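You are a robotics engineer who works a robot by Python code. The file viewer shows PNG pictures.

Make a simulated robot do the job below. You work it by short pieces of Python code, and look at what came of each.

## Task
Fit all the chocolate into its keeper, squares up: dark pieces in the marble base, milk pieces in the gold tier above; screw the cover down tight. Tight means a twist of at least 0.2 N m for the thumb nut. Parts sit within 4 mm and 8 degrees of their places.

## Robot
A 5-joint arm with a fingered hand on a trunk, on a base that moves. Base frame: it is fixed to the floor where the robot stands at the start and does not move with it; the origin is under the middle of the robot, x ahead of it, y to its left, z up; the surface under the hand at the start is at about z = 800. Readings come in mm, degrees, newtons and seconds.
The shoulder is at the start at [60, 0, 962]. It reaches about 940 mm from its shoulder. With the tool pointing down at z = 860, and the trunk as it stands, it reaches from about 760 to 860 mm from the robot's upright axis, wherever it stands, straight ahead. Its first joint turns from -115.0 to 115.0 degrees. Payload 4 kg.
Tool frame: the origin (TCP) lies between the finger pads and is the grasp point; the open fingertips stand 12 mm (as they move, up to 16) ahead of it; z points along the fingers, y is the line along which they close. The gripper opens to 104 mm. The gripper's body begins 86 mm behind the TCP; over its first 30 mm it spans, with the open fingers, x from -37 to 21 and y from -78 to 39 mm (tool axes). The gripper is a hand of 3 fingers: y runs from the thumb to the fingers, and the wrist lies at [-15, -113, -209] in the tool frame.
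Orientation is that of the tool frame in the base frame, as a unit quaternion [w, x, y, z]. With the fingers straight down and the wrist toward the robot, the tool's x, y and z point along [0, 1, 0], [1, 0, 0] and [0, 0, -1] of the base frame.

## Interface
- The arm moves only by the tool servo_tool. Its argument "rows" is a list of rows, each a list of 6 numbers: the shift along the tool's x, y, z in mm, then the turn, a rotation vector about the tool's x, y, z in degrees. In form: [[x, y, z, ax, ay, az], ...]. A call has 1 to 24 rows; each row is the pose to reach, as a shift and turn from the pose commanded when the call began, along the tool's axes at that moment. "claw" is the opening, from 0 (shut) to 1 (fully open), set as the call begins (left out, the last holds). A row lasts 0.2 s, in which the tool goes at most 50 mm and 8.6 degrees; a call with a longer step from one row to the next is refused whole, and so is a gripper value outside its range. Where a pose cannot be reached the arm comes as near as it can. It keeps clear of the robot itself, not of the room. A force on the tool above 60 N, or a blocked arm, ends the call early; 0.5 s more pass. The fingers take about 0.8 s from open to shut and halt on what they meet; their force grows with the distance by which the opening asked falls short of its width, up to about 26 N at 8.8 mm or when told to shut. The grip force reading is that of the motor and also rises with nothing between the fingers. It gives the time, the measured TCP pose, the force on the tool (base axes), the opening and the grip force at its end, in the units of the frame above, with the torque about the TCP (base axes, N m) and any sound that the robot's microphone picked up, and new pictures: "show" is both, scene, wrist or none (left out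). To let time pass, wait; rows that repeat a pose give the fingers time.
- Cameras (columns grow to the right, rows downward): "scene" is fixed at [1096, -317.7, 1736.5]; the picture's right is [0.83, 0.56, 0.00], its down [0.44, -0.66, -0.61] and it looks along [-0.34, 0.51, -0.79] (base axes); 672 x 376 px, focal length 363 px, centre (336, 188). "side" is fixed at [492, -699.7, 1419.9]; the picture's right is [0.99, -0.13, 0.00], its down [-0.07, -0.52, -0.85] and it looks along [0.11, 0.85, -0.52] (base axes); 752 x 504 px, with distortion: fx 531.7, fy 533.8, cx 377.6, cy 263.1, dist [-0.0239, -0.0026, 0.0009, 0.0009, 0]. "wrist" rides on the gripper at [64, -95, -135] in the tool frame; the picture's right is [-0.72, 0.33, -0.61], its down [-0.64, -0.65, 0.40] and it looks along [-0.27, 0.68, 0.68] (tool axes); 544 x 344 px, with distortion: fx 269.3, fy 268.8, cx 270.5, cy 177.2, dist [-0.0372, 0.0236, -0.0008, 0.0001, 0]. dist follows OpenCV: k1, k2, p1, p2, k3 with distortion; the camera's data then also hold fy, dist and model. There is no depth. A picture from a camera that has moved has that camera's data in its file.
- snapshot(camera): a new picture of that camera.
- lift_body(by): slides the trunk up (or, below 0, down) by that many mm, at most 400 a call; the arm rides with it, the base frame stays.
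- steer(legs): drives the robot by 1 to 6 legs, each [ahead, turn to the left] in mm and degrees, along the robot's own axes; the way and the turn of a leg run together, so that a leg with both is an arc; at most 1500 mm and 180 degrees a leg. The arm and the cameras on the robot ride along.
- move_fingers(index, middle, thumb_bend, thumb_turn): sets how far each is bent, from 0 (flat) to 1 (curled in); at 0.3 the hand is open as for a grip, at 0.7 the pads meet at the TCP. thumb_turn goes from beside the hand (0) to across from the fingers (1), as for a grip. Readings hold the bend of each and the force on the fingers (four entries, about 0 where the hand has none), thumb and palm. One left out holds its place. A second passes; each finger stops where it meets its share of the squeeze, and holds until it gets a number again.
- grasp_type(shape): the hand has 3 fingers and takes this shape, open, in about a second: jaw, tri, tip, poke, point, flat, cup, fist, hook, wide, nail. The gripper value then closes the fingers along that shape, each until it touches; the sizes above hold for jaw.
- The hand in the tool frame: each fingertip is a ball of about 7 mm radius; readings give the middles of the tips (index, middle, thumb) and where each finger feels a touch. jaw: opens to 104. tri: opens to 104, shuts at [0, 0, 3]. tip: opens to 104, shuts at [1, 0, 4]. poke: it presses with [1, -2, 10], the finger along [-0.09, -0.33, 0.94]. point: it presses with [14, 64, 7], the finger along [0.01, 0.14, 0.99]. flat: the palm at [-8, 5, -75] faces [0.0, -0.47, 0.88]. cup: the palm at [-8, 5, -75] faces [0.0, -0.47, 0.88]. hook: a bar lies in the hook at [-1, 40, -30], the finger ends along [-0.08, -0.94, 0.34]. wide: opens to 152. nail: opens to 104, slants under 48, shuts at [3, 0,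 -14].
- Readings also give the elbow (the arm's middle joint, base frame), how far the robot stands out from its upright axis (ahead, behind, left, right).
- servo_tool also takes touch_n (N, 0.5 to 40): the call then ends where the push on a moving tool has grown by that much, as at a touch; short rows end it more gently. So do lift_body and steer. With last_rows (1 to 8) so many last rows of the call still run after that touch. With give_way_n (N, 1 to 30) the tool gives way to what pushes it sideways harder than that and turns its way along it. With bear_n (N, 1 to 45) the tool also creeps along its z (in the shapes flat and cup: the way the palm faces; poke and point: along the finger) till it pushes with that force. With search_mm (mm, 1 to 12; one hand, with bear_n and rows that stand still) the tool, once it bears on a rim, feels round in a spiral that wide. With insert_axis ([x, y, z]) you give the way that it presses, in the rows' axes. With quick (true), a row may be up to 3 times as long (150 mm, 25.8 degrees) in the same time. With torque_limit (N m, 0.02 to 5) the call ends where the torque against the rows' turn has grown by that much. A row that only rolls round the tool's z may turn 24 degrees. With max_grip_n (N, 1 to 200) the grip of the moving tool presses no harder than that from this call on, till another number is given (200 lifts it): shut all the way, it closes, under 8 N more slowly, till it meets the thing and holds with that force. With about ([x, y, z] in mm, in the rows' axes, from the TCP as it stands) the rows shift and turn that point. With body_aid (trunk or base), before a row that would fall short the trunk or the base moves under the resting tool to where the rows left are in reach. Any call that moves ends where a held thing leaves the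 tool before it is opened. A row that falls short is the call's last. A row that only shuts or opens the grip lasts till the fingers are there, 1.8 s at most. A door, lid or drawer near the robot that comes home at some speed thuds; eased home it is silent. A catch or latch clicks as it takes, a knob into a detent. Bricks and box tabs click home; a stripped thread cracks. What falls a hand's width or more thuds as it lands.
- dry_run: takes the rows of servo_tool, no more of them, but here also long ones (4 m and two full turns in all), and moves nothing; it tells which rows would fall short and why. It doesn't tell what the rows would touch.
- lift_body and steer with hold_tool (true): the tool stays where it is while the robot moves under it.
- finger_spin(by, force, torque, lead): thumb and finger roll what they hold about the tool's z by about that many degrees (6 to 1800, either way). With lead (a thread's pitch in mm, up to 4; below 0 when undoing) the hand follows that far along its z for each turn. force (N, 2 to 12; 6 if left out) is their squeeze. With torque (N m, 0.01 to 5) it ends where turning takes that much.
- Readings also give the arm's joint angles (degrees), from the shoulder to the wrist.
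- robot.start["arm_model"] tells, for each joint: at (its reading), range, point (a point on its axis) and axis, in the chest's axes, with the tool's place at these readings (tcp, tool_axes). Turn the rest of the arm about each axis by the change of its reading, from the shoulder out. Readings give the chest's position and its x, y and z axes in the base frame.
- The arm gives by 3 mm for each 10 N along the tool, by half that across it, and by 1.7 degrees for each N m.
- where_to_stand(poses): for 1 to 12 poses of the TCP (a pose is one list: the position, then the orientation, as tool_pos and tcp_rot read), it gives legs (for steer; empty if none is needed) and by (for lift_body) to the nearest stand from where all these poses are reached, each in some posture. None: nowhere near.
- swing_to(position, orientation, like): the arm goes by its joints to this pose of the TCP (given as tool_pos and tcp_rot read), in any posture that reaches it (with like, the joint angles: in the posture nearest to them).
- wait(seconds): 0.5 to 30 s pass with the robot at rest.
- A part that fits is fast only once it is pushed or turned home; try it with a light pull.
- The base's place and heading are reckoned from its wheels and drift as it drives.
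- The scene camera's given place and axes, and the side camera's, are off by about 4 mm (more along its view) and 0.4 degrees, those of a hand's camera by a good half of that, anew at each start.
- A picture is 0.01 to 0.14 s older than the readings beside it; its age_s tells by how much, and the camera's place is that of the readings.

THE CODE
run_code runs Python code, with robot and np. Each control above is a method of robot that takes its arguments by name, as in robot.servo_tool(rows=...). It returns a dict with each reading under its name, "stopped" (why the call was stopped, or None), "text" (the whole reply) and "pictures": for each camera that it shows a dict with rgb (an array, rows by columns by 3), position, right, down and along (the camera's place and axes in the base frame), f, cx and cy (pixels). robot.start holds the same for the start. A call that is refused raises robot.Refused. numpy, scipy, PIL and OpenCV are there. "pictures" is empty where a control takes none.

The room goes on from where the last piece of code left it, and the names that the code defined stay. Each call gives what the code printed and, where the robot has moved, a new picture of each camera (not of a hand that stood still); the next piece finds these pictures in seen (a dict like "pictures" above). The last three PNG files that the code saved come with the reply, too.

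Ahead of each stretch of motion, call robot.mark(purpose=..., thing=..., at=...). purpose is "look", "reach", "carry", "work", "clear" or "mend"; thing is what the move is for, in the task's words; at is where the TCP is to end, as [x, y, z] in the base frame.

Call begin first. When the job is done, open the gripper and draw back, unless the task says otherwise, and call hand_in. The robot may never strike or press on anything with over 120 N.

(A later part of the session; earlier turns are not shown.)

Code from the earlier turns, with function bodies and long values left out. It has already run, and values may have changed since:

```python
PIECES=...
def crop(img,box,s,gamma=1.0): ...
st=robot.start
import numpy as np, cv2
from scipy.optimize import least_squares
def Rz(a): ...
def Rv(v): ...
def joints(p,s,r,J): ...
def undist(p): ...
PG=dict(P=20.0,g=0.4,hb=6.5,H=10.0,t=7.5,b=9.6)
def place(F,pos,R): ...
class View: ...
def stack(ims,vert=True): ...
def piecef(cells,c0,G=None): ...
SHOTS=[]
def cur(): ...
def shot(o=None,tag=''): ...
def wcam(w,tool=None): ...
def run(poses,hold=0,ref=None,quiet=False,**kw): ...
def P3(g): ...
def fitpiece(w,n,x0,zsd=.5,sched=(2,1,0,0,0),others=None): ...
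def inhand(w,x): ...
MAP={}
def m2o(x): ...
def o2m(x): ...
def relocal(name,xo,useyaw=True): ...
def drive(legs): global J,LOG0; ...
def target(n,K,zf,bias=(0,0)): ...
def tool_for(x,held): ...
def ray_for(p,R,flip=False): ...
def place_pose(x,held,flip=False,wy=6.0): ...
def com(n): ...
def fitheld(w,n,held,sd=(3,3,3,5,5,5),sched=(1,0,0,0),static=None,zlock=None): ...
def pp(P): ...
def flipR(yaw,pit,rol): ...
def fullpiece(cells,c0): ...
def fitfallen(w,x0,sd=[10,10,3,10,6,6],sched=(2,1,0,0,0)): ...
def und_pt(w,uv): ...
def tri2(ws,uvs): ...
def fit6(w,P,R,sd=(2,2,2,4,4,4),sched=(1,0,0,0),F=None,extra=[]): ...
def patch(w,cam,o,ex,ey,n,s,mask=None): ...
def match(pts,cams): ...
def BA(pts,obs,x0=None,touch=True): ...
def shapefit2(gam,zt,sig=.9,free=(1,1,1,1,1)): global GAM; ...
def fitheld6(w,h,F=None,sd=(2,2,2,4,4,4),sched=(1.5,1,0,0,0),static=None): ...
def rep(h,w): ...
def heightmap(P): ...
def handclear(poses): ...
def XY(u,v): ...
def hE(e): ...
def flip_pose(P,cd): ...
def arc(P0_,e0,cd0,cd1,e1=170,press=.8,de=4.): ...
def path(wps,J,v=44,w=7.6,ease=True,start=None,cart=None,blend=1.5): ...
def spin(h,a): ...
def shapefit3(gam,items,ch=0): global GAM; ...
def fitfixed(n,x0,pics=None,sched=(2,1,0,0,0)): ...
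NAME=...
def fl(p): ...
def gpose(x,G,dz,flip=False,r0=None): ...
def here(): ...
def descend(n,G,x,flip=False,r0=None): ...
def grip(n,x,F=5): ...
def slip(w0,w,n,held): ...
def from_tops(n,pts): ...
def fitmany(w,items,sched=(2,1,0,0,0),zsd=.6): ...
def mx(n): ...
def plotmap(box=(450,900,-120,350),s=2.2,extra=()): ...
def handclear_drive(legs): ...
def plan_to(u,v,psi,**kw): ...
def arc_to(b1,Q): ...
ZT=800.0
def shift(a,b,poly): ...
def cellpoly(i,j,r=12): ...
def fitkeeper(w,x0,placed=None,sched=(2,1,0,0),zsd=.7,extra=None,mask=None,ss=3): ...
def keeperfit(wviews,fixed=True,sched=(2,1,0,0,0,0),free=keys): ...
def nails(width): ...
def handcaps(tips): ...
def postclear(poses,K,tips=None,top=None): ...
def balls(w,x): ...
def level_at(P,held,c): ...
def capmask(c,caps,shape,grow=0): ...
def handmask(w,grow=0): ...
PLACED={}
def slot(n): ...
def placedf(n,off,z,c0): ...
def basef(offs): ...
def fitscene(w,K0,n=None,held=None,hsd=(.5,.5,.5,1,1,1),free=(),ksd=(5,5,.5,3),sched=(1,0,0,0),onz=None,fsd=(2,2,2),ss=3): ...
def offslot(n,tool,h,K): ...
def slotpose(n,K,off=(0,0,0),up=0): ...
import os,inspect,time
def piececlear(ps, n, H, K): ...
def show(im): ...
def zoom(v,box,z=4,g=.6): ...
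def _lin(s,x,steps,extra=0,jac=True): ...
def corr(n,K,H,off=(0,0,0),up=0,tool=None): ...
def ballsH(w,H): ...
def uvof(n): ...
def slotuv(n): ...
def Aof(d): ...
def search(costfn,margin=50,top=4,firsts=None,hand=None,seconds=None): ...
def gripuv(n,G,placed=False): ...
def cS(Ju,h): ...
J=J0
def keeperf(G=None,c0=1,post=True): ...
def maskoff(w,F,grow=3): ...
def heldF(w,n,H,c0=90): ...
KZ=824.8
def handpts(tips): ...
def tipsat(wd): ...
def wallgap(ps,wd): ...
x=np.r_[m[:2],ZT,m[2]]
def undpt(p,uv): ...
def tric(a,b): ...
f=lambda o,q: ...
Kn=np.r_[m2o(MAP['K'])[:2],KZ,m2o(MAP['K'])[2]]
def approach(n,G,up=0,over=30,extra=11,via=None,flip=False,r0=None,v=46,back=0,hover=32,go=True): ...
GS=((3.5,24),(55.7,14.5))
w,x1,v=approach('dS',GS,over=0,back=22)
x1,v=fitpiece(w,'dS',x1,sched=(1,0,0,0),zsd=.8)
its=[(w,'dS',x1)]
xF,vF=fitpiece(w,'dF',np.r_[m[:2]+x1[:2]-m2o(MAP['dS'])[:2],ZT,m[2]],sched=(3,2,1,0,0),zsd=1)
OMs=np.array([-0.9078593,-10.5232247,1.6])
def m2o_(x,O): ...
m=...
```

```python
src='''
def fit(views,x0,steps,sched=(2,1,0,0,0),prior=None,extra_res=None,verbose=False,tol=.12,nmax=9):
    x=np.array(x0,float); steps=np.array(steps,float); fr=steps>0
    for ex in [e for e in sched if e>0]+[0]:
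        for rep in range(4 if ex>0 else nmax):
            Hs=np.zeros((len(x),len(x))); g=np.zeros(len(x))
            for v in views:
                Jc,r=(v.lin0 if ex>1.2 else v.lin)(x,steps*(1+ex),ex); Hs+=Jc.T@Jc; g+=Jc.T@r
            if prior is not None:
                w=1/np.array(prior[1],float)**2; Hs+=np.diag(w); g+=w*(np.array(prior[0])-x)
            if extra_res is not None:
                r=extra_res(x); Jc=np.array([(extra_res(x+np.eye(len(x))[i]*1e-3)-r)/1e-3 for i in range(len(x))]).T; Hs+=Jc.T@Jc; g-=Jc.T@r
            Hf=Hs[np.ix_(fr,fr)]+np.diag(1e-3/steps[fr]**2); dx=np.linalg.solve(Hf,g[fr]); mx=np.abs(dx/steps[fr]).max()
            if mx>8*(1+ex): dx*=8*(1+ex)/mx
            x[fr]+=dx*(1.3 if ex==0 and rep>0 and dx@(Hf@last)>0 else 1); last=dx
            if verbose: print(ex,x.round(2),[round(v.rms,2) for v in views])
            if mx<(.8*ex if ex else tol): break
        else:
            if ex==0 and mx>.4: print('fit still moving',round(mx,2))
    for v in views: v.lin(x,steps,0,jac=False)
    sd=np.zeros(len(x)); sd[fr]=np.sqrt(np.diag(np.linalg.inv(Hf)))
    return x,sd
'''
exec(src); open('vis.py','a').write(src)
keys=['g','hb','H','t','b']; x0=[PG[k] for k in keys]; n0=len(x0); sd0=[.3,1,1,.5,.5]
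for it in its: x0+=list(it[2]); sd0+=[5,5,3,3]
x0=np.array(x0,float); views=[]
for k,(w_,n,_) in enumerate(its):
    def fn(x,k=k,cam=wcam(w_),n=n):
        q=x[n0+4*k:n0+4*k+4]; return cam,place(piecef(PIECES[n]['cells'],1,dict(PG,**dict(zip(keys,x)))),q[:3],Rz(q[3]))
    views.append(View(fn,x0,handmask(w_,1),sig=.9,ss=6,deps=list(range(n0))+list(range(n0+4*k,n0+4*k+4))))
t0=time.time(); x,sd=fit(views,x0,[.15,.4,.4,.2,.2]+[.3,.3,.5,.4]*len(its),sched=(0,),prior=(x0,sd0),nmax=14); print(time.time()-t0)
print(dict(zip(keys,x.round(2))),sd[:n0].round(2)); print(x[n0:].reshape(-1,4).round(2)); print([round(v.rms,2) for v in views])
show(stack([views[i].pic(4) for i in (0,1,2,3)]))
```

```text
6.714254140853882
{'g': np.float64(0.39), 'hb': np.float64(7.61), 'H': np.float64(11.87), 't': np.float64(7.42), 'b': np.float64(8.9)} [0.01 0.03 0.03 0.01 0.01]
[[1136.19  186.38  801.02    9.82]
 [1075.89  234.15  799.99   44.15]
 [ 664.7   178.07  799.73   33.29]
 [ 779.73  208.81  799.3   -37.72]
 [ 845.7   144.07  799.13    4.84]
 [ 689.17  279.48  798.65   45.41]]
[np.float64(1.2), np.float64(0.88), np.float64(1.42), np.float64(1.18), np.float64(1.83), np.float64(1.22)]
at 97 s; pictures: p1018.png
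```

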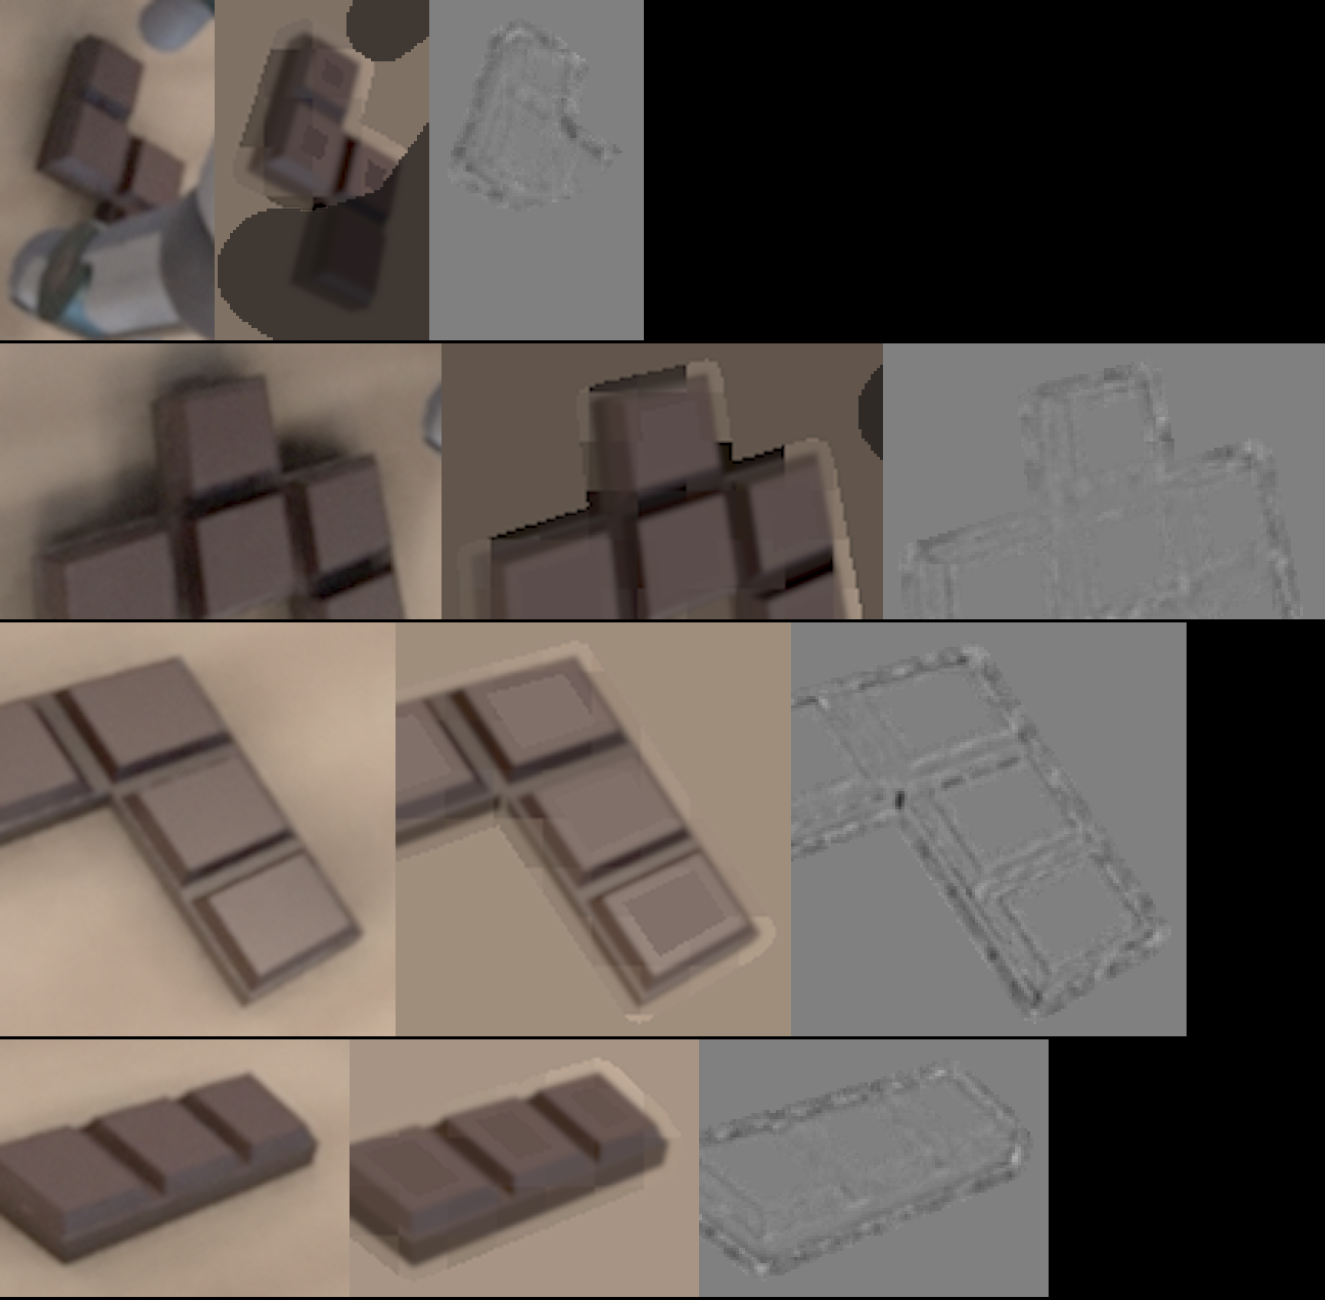

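```python
PG.update(g=.4,hb=7.7,H=11.9,t=7.42,b=8.9)
def fitpiece(w,n,x0,zsd=.5,sched=(2,1,0),others=None,ss=6):
    cam=wcam(w); fn=lambda x:(cam,place(piecef(PIECES[n]['cells'],1),x[:3],Rz(x[3]))); x=x0
    if max(sched)>1:
        v=View(fn,x0,handmask(w),sig=.9,margin=16); x,sd=fit([v],x0,[.3,.3,.4,.5],sched=sched,prior=(x0,[30,30,zsd,30]),nmax=1)
    v=View(fn,x,handmask(w,.5),sig=.9,ss=ss,static=others); x,sd=fit([v],x,[.3,.3,.4,.5],sched=(1,0),prior=(x0,[30,30,zsd,30]))
    print(n,'fit',x.round(2),'sd',sd.round(2),'rms %.1f'%v.rms); return x,v
x1,v=fitpiece(w,'dS',np.r_[1136.9,185.8,800.0,9.9],zsd=.15,sched=(1,0))
relocal('dS',x1[[0,1,3]],useyaw=False); print(m2o(MAP['dF']),xF)
def down(n,G,x,dz=-.3,flip=False,r0=None,over=17,v=16):
    g,wd,ph=gpose(x,G,dz,flip,r0); p,s,r=here(); U=lambda h:(g[0]+[0,0,h],g[1],g[2])
    far=np.linalg.norm((p-g[0])[:2])>2.5 and p[2]-g[0][2]>over
    ps=path(([U(over+2)] if far else [])+[U(3)],J,v=v,ease=False,blend=.3)+[P3(U(.8)),P3(g)]
    o=run(ps); w=shot(o,'around '+n)
    x2,v2=fitpiece(w,n,x,sched=(1,0)); print('tilt %.1f'%ph,'balls on piece',balls(w,x2),'want',G)
    return w,x2,v2
w,x2,v=down('dS',GS,x1); show(v.pic(5))
```

```text
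dS fit [1136.81  185.97  800.13    9.79] sd [0.11 0.09 0.13 0.12] rms 1.2
[1075.33109524  234.26869341   44.3532468 ] [1075.95669018  233.90386487  799.56009262   44.08383678]
t=98.1 at [1162.7  209.9  812.1] rd-cmd [array([-0. , -0.1,  1.1]), array([-1.4, -0.6,  0.6])] [-0.04  0.04  0.1 ] F [-0.8, -0.3, 0.9] w 50.5 grip 0.0
['touch: [[2.8, 35.3, 11.9], -, -]']
dS fit [1136.58  186.45  799.69    9.7 ] sd [0.08 0.11 0.14 0.09] rms 0.9
tilt -2.7 balls on piece [array([-2.3, 24.4,  9.9]), array([60.9, 12.6,  8. ])] want ((3.5, 24), (55.7, 14.5))
at 98 s; pictures: scene, wrist, side, p1019.png
```

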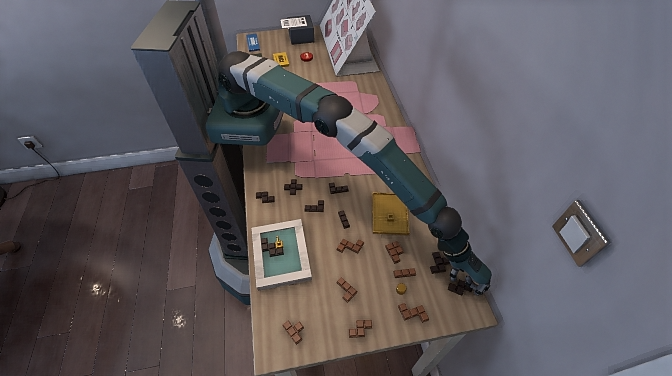

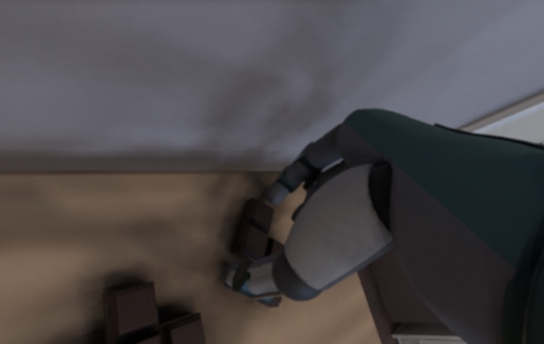

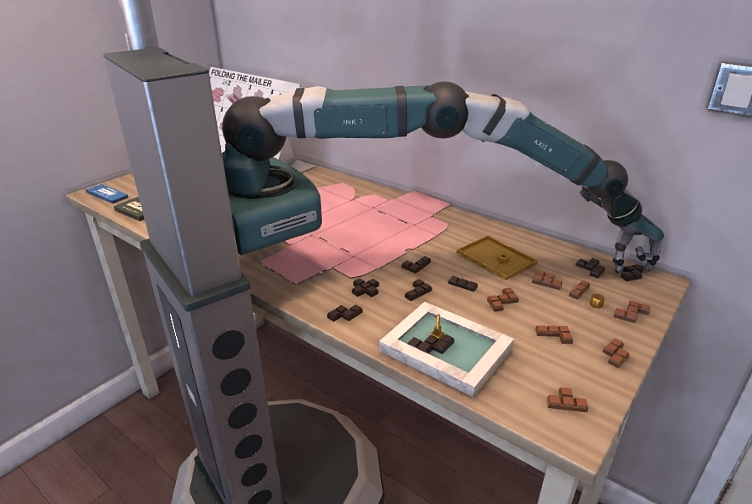

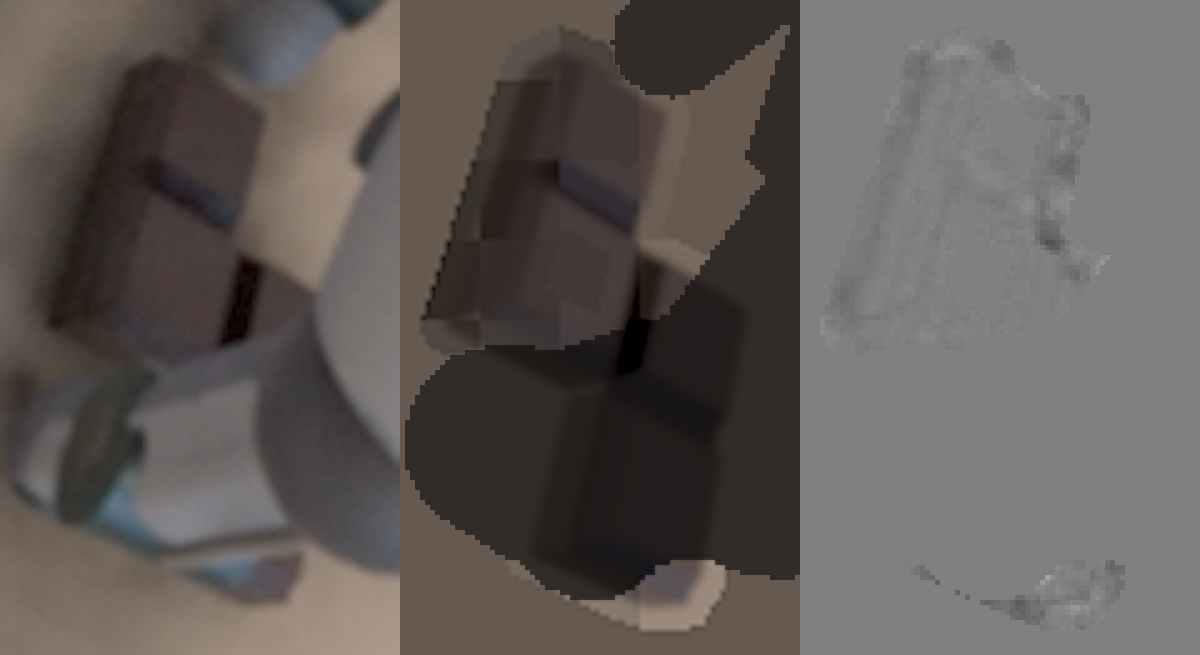

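```python
def grip(n,x,F=4.5,shift=None):
    p,s,r=here(); P=cur() if shift is None else P3((p+shift,s,r))
    o=run([P] if shift is None else [P,P,P],claw=0.0,max_grip_n=F)
    for k in range(2):
        if o['finger_force']>F*.6: break
        o=run([cur()],claw=0.0,max_grip_n=F)
    w=shot(o,'grip '+n); x3,v3=fitpiece(w,n,x,sched=(1.2,1,0),zsd=.15)
    print('balls on piece',balls(w,x3),o['finger forces'])
    return w,x3,v3,inhand(w,x3)+(com(n),)
w,x3,v,H=grip('dS',x2,shift=Rz(x2[3])@[.3,.7,-1.4]); show(v.pic(5))
```

```text
t=99.2 at [1163.5  210.4  811.8] rd-cmd [array([ 2. , -0. ,  2.6]), array([ 1.3, -1. ,  3.2])] [-0.02 -0.13  0.01] F [1.7, -0.6, 4.5] w 32.2 grip 4.6
['mean force: [1.25, 0.19, 3.84]', 'touch: [[0.9, 27.2, 10.9], -, [0.6, -19.3, 5.3]]']
fit still moving 0.68
dS fit [1136.52  187.86  799.55    6.03] sd [0.06 0.08 0.11 0.07] rms 1.1
balls on piece [array([ 3.7, 23.1,  9.4]), array([56.3, 14.7,  7.5])] [5.1, 0.1, 0.0, 0.1, 1.1, 0.0]
at 99 s; pictures: scene, wrist, side, p1020.png
```

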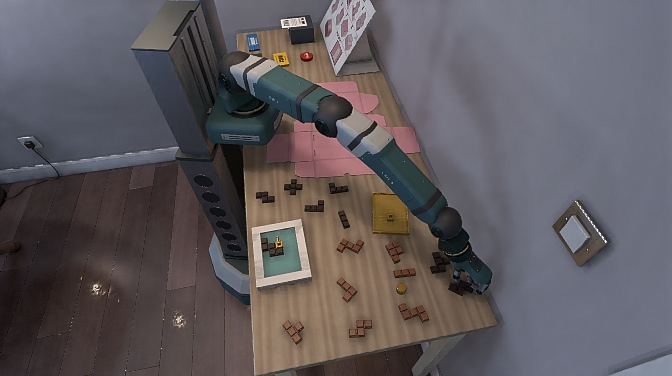

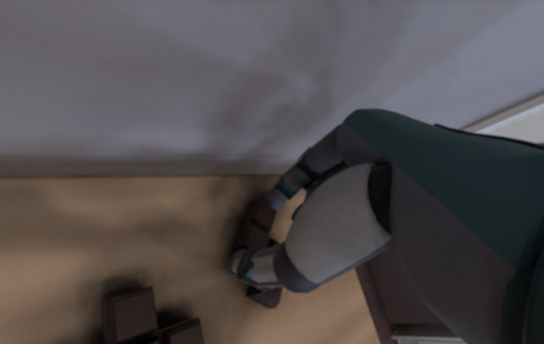

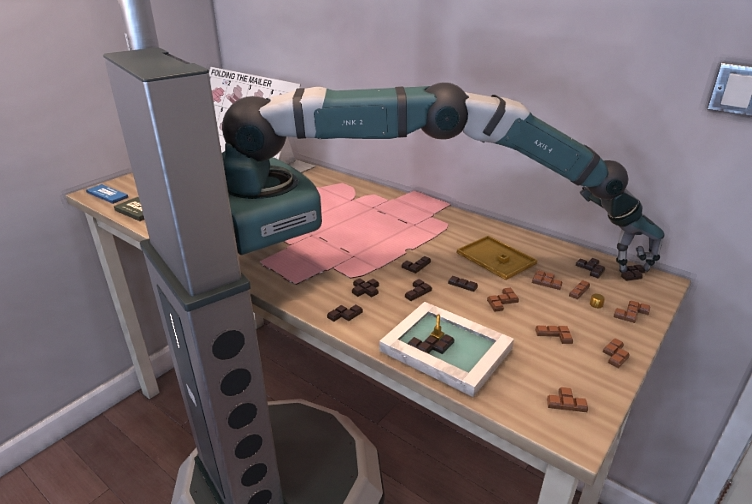

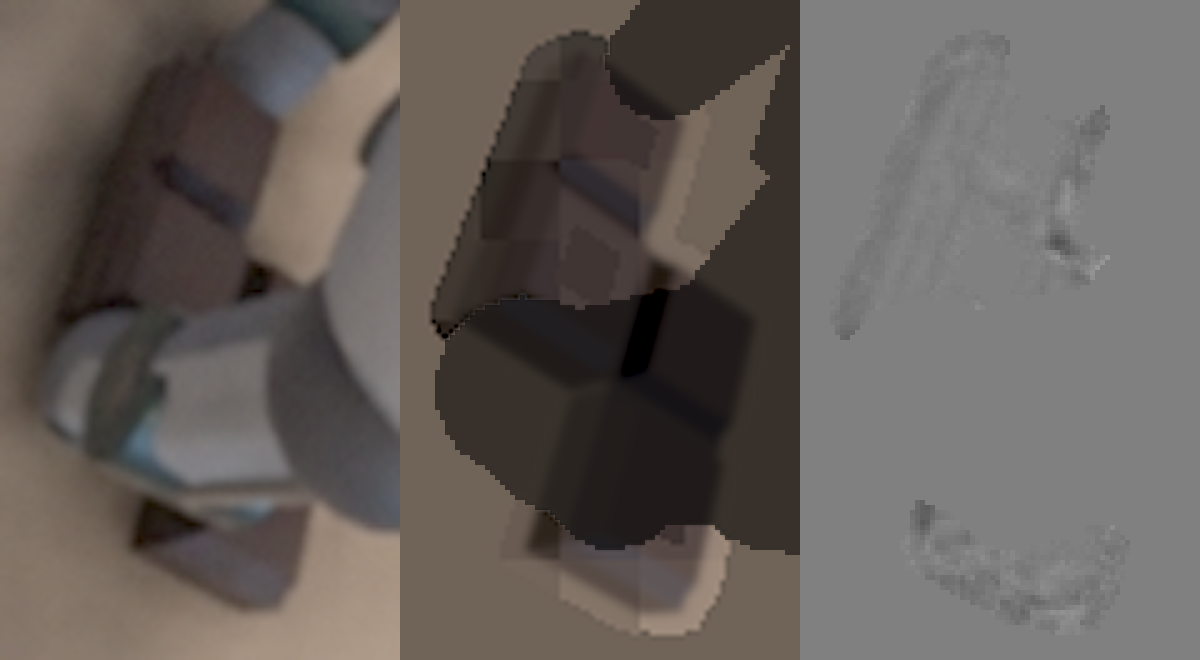

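```python
def nails(width): return ([0.2,width/2+6.0,11.7],[0.0,-width/2-6.8,10.7])
Gact=lambda w,x:tuple(tuple(b[:2]) for b in balls(w,x))
G=Gact(w,x3); g,wd,ph=gpose(x3,G,-1.0,r0=here()[2]); print(g,here(),ph)
p,s,r=here(); g=(np.r_[p[:2],p[2]-1.0],s-1.3,r)
robot.mark(purpose='carry',thing=NAME['dS'],at=fl(slotpose('dS',Kn)[:3]+[25,-7,12]))
o=run([P3(g),P3(g)]); w=shot(o,'pressed dS'); x4,v=fitpiece(w,'dS',x3,sched=(1,0),zsd=.15); print(balls(w,x4),o['finger forces']); H=inhand(w,x4)+(com('dS'),)
```

```text
(array([1164.56116576,  209.75339437,  809.82738648]), np.float64(141.8891710774651), np.float64(-1.646976291974663)) (array([1163.50864692,  210.44898549,  811.78153827]), np.float64(142.7968589848746), -4.734649941633777) -1.0089562662195473
t=100.0 at [1163.6  210.5  811.7] rd-cmd [array([-0. ,  0.9,  2.6]), array([ 0.5, -0.8,  3.5])] [-0.   -0.    0.03] F [1.4, 0.1, 6.2] w 36.3 grip 4.2
['touch: [[-0.8, 21.6, 3.6], -, [2.1, -22.5, 7.9]]']
dS fit [1137.17  187.69  799.61    5.84] sd [0.06 0.08 0.11 0.07] rms 1.1
[array([ 4.5, 23.2,  8.2]), array([54.8, 17. ,  8.6])] [5.1, 0.0, 0.0, 0.0, 10.6, 0.0]
at 100 s; pictures: scene, wrist, side
```

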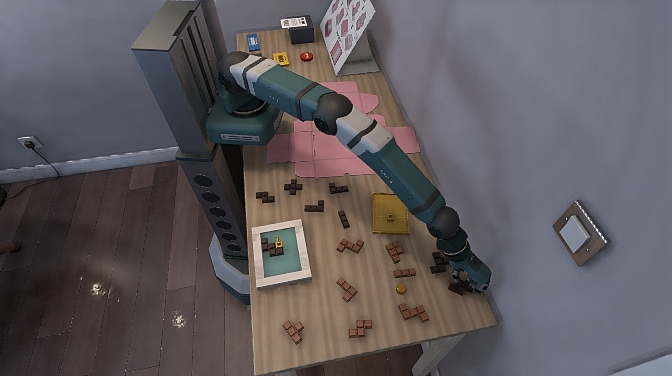

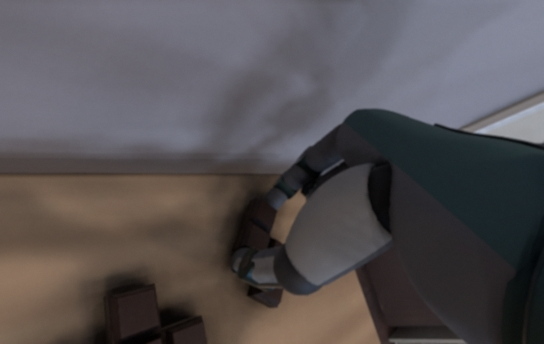

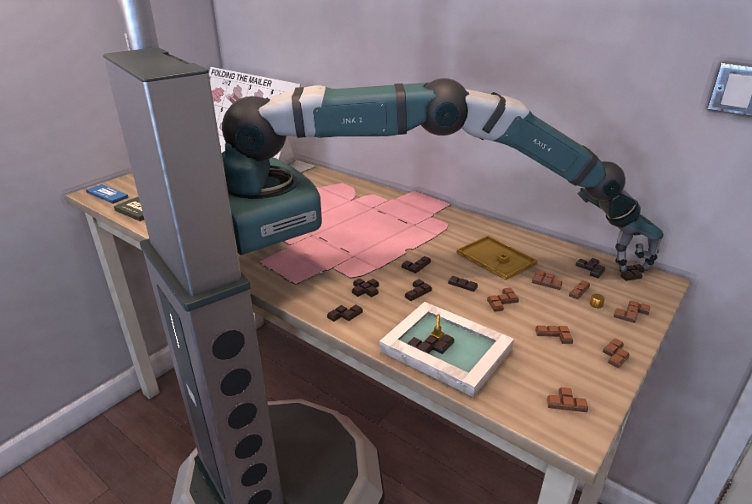

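```python
p,s,r=here()
o=run([P3((p+[0,0,3.5],s+.5,r)),P3((p+[0,0,10],s+.6,r))]); w=shot(o,'lift dS')
def fitheld(w,n,held,sd=(2,2,2,4,4,4),sched=(1,0),static=None):
    cam=wcam(w); p,R=w['tool']; c=held[2]; F=[(v-c,k) for v,k in piecef(PIECES[n]['cells'],1)]
    P0_=p+R@(held[0]+held[1]@c); R0_=R@held[1]
    fn=lambda x:(cam,place(F,P0_+R0_@x[:3],R0_@Rv(x[3:6])))
    x0=np.zeros(6); v=View(fn,x0,handmask(w,.5),sig=.9,static=static,ss=6); x,s=fit([v],x0,[.3,.3,.3,1,1,.6],sched=sched,prior=(x0,sd))
    Rn=held[1]@Rv(x[3:]); tn=held[0]+held[1]@c+held[1]@x[:3]-Rn@c; H=(tn,Rn,c)
    print('held',n,x.round(2),'sd',s.round(2),'rms %.1f'%v.rms,'balls',ballsH(w,H)); return H,v
H1,v=fitheld(w,'dS',H); show(v.pic(5)); print(o['finger forces'])
```

```text
t=100.8 at [1163.5  210.3  821.4] rd-cmd [array([ 0.2,  0.2, -1.2]), array([-0.6, -1.4, -0.8])] [0.02 0.07 0.03] F [-0.8, -1.0, -0.1] w 36.2 grip 4.4
['touch: [[-1.3, 21.8, 3.8], -, [1.1, -19.4, 4.0]]']
held dS [ 0.07  0.39 -0.88  1.18 -1.74 -0.05] sd [0.06 0.1  0.11 0.38 0.27 0.18] rms 1.1 balls [array([ 4.2, 22.3,  9.6]), array([55. , 16.8,  8.3])]
[4.6, 0.0, 0.0, 0.0, 4.5, 0.0]
at 101 s; pictures: scene, wrist, side, p1021.png
```

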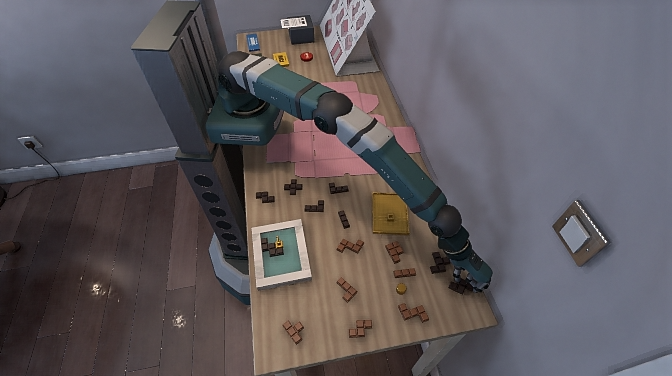

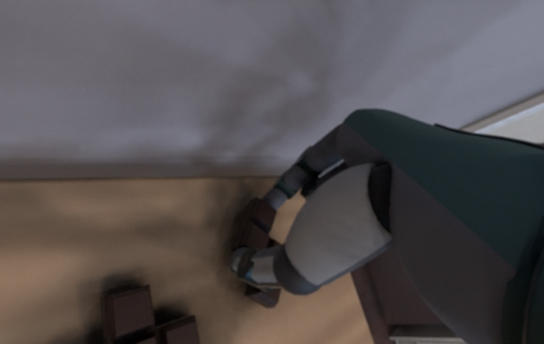

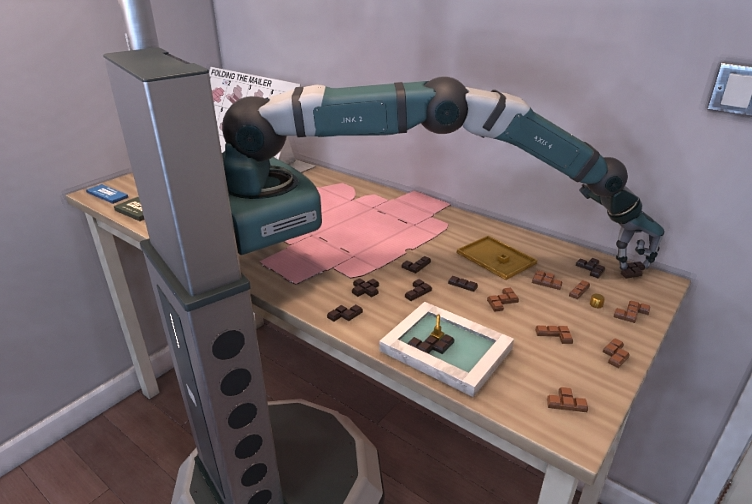

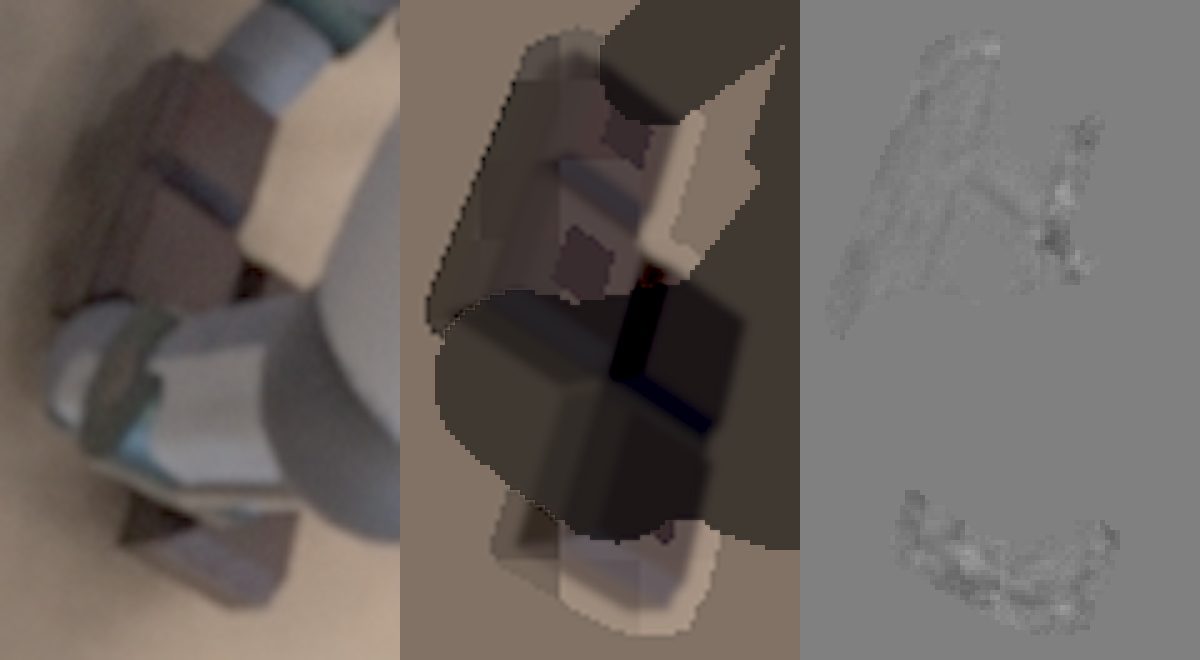

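```python
H=H1; Kn=np.r_[m2o(MAP['K'])[:2],KZ,m2o(MAP['K'])[2]]
G=tuple(tuple(b[:2]) for b in ballsH(w,H))
xs=slotpose('dS',Kn); gs,wd,phs=gpose(xs,G,0)
# same lean of the hand on the rim as at the place
def same_lean(x,G,ph,dz=0,flip=False,r0=None):
    from scipy.optimize import brentq
    c=np.r_[np.mean(G,0),0]; M=x[:3]+Rz(x[3])@c; f=lambda a:np.r_[M-Rz(a)@c,a]
    a=brentq(lambda a:gpose(f(a),G,dz,flip,r0)[2]-ph,x[3]-42,x[3]+42,xtol=.01) if False else least_squares(lambda a:gpose(f(a[0]),G,dz,flip,r0)[2]-ph,[x[3]],diff_step=1e-3,x_scale=10).x[0]
    return f(a)
c=np.r_[np.mean(G,0),0]; M=Kn[:3]+Rz(Kn[3])@[82,30,0]; xr=same_lean(np.r_[M-Rz(xs[3])@c,xs[3]],G,phs)
g,_,ph=gpose(xr,G,-.6); print(phs,ph,xr,g,joints(*g,J))
p,s,r=here(); U=lambda h:(g[0]+[0,0,h],g[1],g[2])
ps=path([(np.r_[p[:2]+(g[0]-p)[:2]*.06,858],s,r),U(26),U(10)],J,v=42,blend=1.2)+[P3(U(h)) for h in (6.5,3.5,1.2,0)]
print(len(ps),handclear(ps),postclear(ps,Kn),[q[0].round().tolist() for q in ps])
o=run(ps); w=shot(o,'rim dS')
Hl=inhand(w,xr)+(com('dS'),); Hl=(Hl[0]+(H[0]+H[1]@c-Hl[0]-Hl[1]@c),Hl[1],Hl[2])
K1,H1,_,v=fitscene(w,Kn,'dS',Hl,hsd=(2,2,2,5,3,4),sched=(3,2,1,0),ss=4,ksd=(8,8,1,3)); show(v.pic(2)); print(ballsH(w,H1),o['finger forces'])
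```

```text
9.83597362414443 9.835973625438047 [744.24947071 -26.57369317 824.8        -45.28128001] (array([778.53410912, -34.4340176 , 835.90300145]), np.float64(140.8118153473962), np.float64(15.87325766283269)) [-39.25856038  38.74587528 126.81342946 -24.74748939  15.87325766]
17 (27.4, 'pose', 16, 'part', 10) (51.3, 'pose', 16, 'part', 3) [[1153.0, 204.0, 838.0], [1123.0, 184.0, 856.0], [1088.0, 162.0, 859.0], [1053.0, 140.0, 859.0], [1018.0, 118.0, 859.0], [983.0, 96.0, 860.0], [948.0, 73.0, 860.0], [913.0, 51.0, 860.0], [878.0, 29.0, 861.0], [843.0, 7.0, 861.0], [808.0, -16.0, 861.0], [782.0, -32.0, 858.0], [779.0, -34.0, 846.0], [779.0, -34.0, 842.0], [779.0, -34.0, 839.0], [779.0, -34.0, 837.0], [779.0, -34.0, 836.0]]
t=104.4 at [776.9 -34.3 837.6] rd-cmd [array([-1.6,  0.6,  2.1]), array([-2.8, -0.3,  2.4])] [-0.24 -0.06  0.24] F [0.0, 0.2, 7.5] w 36.1 grip 4.6
['touch: [[0.0, 19.1, 3.6], -, [1.2, -18.1, 5.1]]']
pocket [697.32  -0.48 823.78 -43.13] sd [0.02 0.02 0.02 0.01] rms 2.9
 held moved [-1.16 -0.67 -0.62  0.99 -1.78 -2.8 ] sd [0.15 0.09 0.22 0.52 0.43 0.2 ]
 off slot (du,dv,dyaw,up,tilt u,v) [91.49 -7.43 -4.95  7.86  0.96 -1.79]
[array([ 4.4, 21.3,  9.5]), array([53.8, 16.8,  8.9])] [5.1, 0.0, 0.0, 0.0, 7.5, 0.0]
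at 104 s; pictures: scene, wrist, side, p1022.png
```

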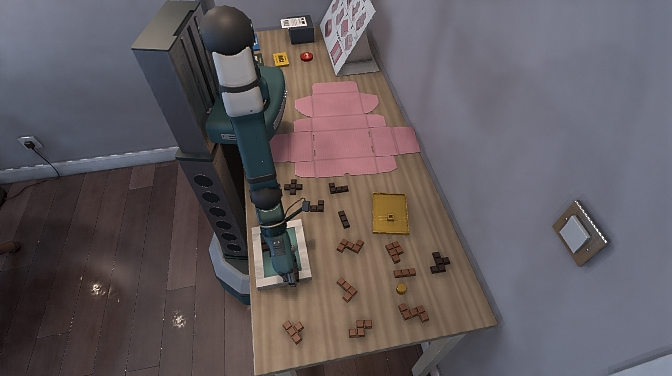

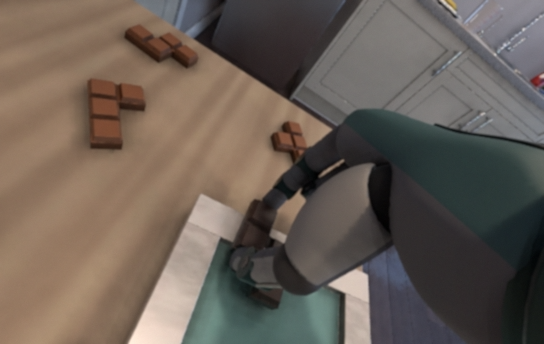

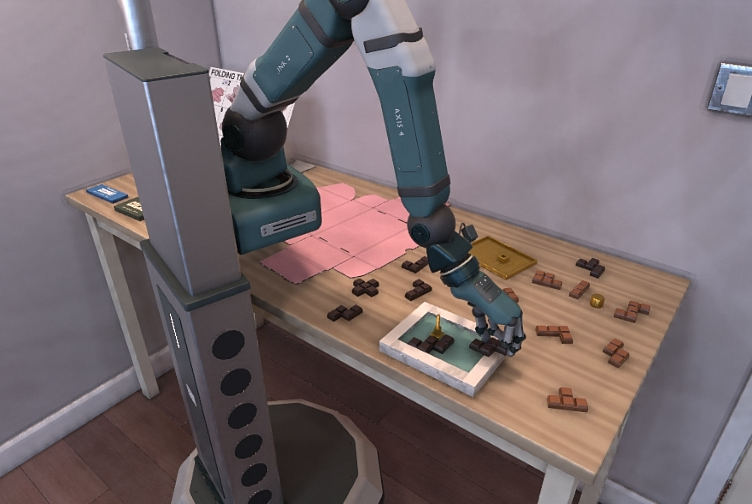

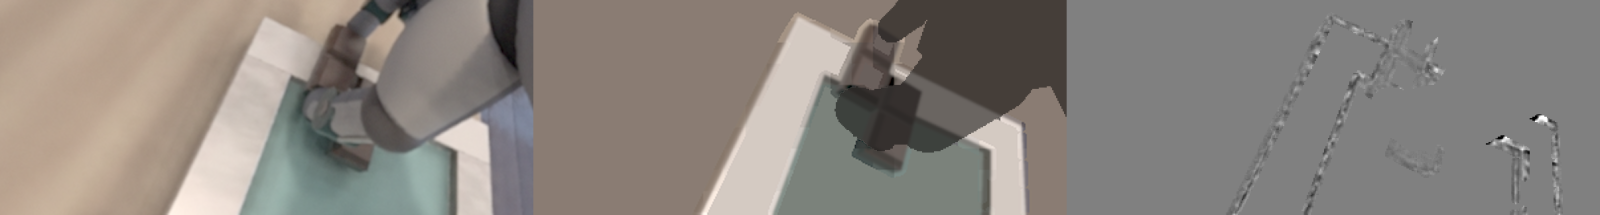

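```python
K1,H1,_,v=fitscene(w,K1,'dS',H1,hsd=(2,2,2,1,1,3),sched=(1,0),ss=5,onz=0)
relocal('K',K1[[0,1,3]])
K1[2]=KZ
g,e=corr('dS',K1,H1,up=14.5); p,s,r=here(); print(g,e,joints(*g,J))
ps=path([(p+[0,0,10],s,r),(g[0]+Rz(K1[3])@[6,1,1.5],g[1],g[2]),g],J,v=26,blend=.4); print(len(ps),postclear(ps,K1),piececlear(ps,'dS',H1,K1))
o=run(ps); w=shot(o,'S over slot')
K2,H2,offs,v=fitscene(w,K1,'dS',H1,hsd=(1,1,1,1.5,1.5,2),sched=(1,0),ss=5,free=['dW'],fsd=(.7,.7,.7)); show(v.pic(2)); show(zoom(v,(180,160,330,330))); print(ballsH(w,H2))
```

```text
pocket [697.31  -0.47 823.8  -43.13] sd [0.02 0.02 0.02 0.02] rms 2.9
 held moved [ 0.56 -0.32 -0.92  0.22 -0.53  0.41] sd [0.08 0.06 0.1  0.46 0.39 0.18]
 off slot (du,dv,dyaw,up,tilt u,v) [92.07 -7.78 -4.54  6.93  1.15 -2.34]
(array([715.51326115,  35.43331491, 845.71263686]), np.float64(141.84804394753573), np.float64(12.728354868316588)) [-1.41494657 -0.44738622 -0.02495999] [-36.97793776  31.52479596 143.20918492 -32.88593693  12.72835487]
6 (14.8, 'pose', 5, 'part', 7) (3.9, 5.0)
STOP: stopped in row 6: the held thing left the tool; the commanded pose is now the measured one
t=105.9 at [732.2  17.1 845.6] rd-cmd [array([ 18.1, -17.1,  -0.9]), array([ 15.3, -19.6,   0.7])] [ 0.15 -0.4  -0.91] F [-0.2, 0.0, 0.3] w 18.6 grip 0.1
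['stopped in row 6: the held thing left the tool; the commanded pose is now the measured one']
fit still moving 0.89
pocket [697.87  -1.7  825.02 -43.01] sd [0.01 0.02 0.02 0.01] rms 3.5
 held moved [ 0.56  2.33 -0.55 -0.63 -0.08  1.52] sd [0.32 0.28 0.55 1.08 0.97 0.54]
 off slot (du,dv,dyaw,up,tilt u,v) [24.07  1.05  0.45 13.54 -1.   -1.55]
  dW [-0.93 -0.83 -0.63] sd [0.05 0.03 0.15]
[array([10.9, 17.9, 11.3]), array([45.5, 14.5,  9.8])]
at 106 s; pictures: scene, wrist, side, p1023.png, p1024.png
```

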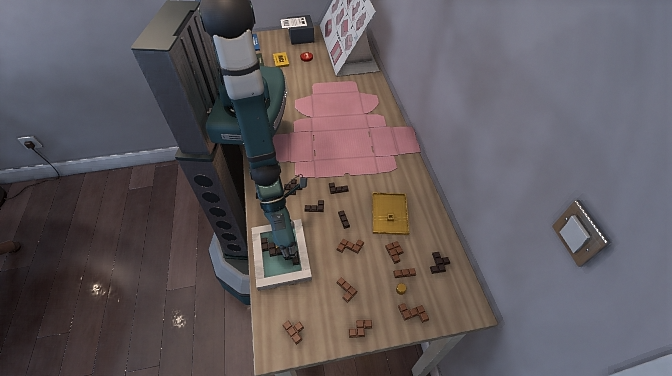

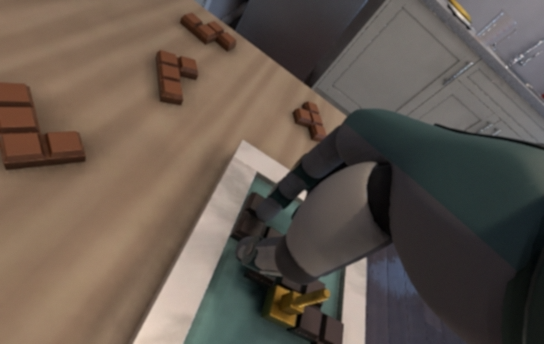

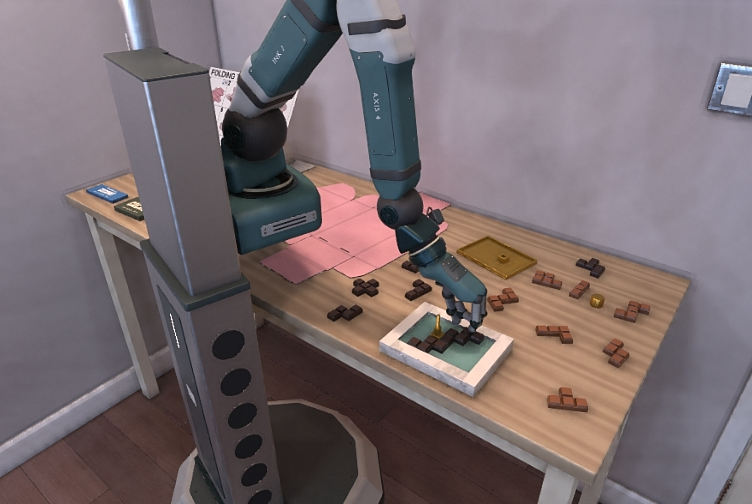

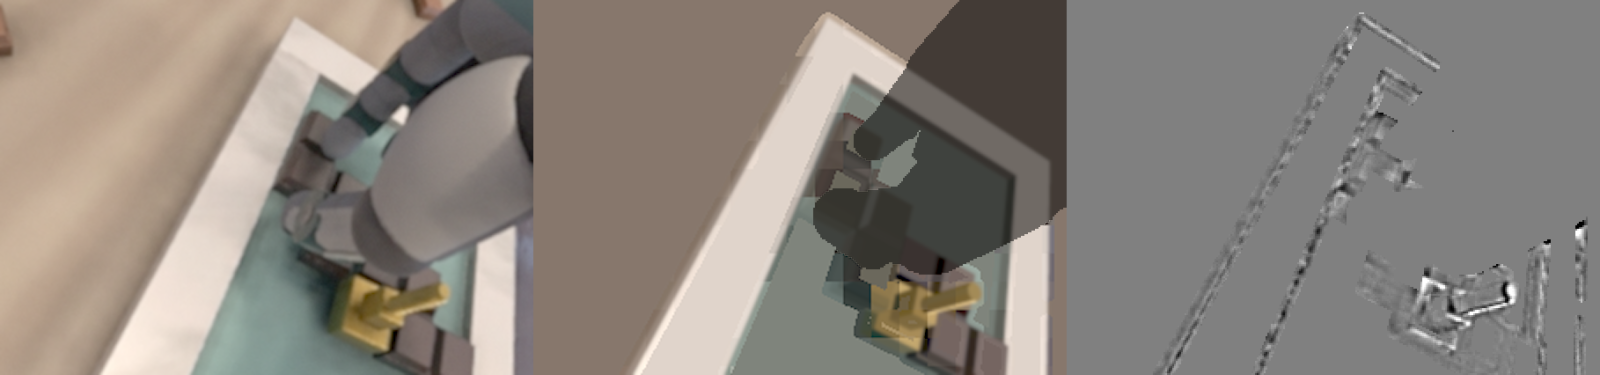

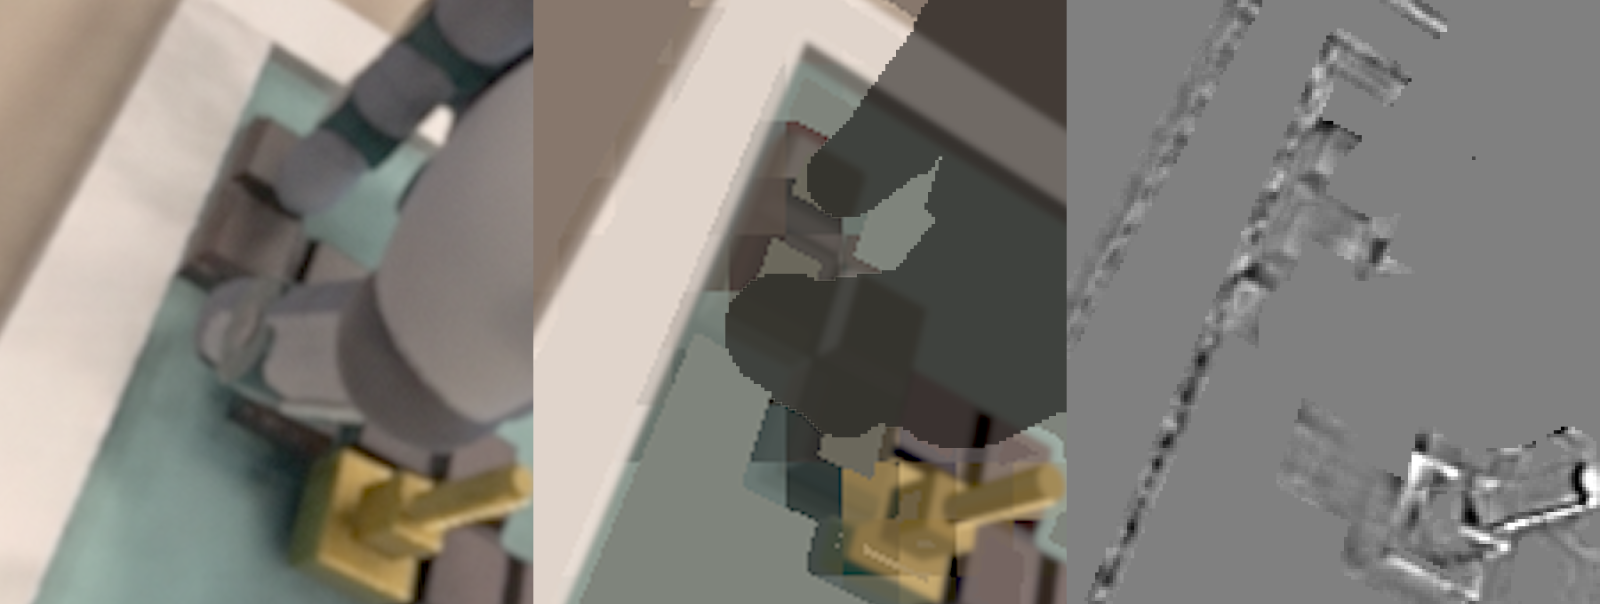

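```python
w=shot(None,'S fallen'); print(st['text'])
show(crop(np.clip(undist(w),0,255).astype(np.uint8),(200,150,380,344),6,.6))
a=robot.snapshot(camera='side')['pictures']['side']; show(crop(a['rgb'],(400,290,520,380),10,.7))
best=[]
for du in (30,36,42,48):
    PLACED['dS']=np.array([du,0,0,1,0,0.]); PLACED['dW']=np.array([0,-.6,-.6,0,0,0])
    K3,_,offs,v=fitscene(w,K2,free=['dS'],sched=(2,1,0),ss=3,fsd=(8,5,8,3,6,6)); best.append((v.cost,K3,offs,v))
best.sort(key=lambda t:t[0]); print([round(b[0],4) for b in best]); show(zoom(best[0][3],(200,150,350,344),3))
```

```text
time_s: 105.9
tool_pos: [733.6, 18.3, 844.8]
tcp_rot: [-0.021, 0.931, 0.358, 0.068]
force: [-0.2, 0.0, 0.3]
torque: [0.02, -0.05, 0.04]
width: 18.6
finger_force: 0.1
shape: tip
bend: [0.61, 0.93, 0.62, 1.0]
finger forces: [0.0, 0.0, 0.1, 0.1, 0.0, 0.0]
fingertips: [[-0.2, 17.0, 3.6], [-8.6, -4.1, -48.1], [0.0, -17.8, 2.8]]
joint angles: [67.6, 32.9, 0.0, 139.2, 0.0, -30.3, 13.4]
elbow: [555.9, 124.9, 1397.0]
joints allow a turn about the tool's z of: [0.0, 0.0]
trunk travel left (down, up): [-644.0, 346.0]
robot x, y, heading: [333.9, 225.2, 30.4]
stands out: [286.0, 286.0, 326.0, 430.0]
chest position: [330.9, 227.6, 1130.1]
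chest axes: [[0.8634, 0.5044, 0.0], [-0.5044, 0.8634, 0.0003], [0.0002, -0.0003, 1.0]]
stopped in row 6: the held thing left the tool; the commanded pose is now the measured one
pocket [698.11  -2.03 824.71 -43.01] sd [0.01 0.02 0.02 0.01] rms 3.5
  dS [34.21 -1.38 -7.36 -4.94 -8.16 -6.07] sd [0.29 0.22 0.7  0.44 1.37 1.  ]
pocket [698.11  -2.02 824.72 -43.  ] sd [0.01 0.02 0.02 0.01] rms 3.5
  dS [38.38 -0.55 -1.51  0.41  1.56  0.26] sd [0.45 0.27 0.44 0.64 1.13 0.65]
fit still moving 1.04
pocket [698.11  -2.02 824.72 -43.  ] sd [0.01 0.02 0.02 0.01] rms 3.5
  dS [38.16 -0.5  -1.64  0.76  1.36  0.52] sd [0.44 0.25 0.42 0.64 1.1  0.71]
fit still moving 0.55
pocket [698.11  -2.02 824.72 -43.01] sd [0.01 0.02 0.02 0.01] rms 3.7
  dS [50.57 -1.14 -1.24 -3.48 -0.46 19.4 ] sd [0.44 0.2  0.75 0.44 0.73 0.67]
[np.float64(0.5363), np.float64(0.5364), np.float64(0.5412), np.float64(0.5621)]
at 106 s; pictures: p1025.png, p1026.png, p1027.png
```

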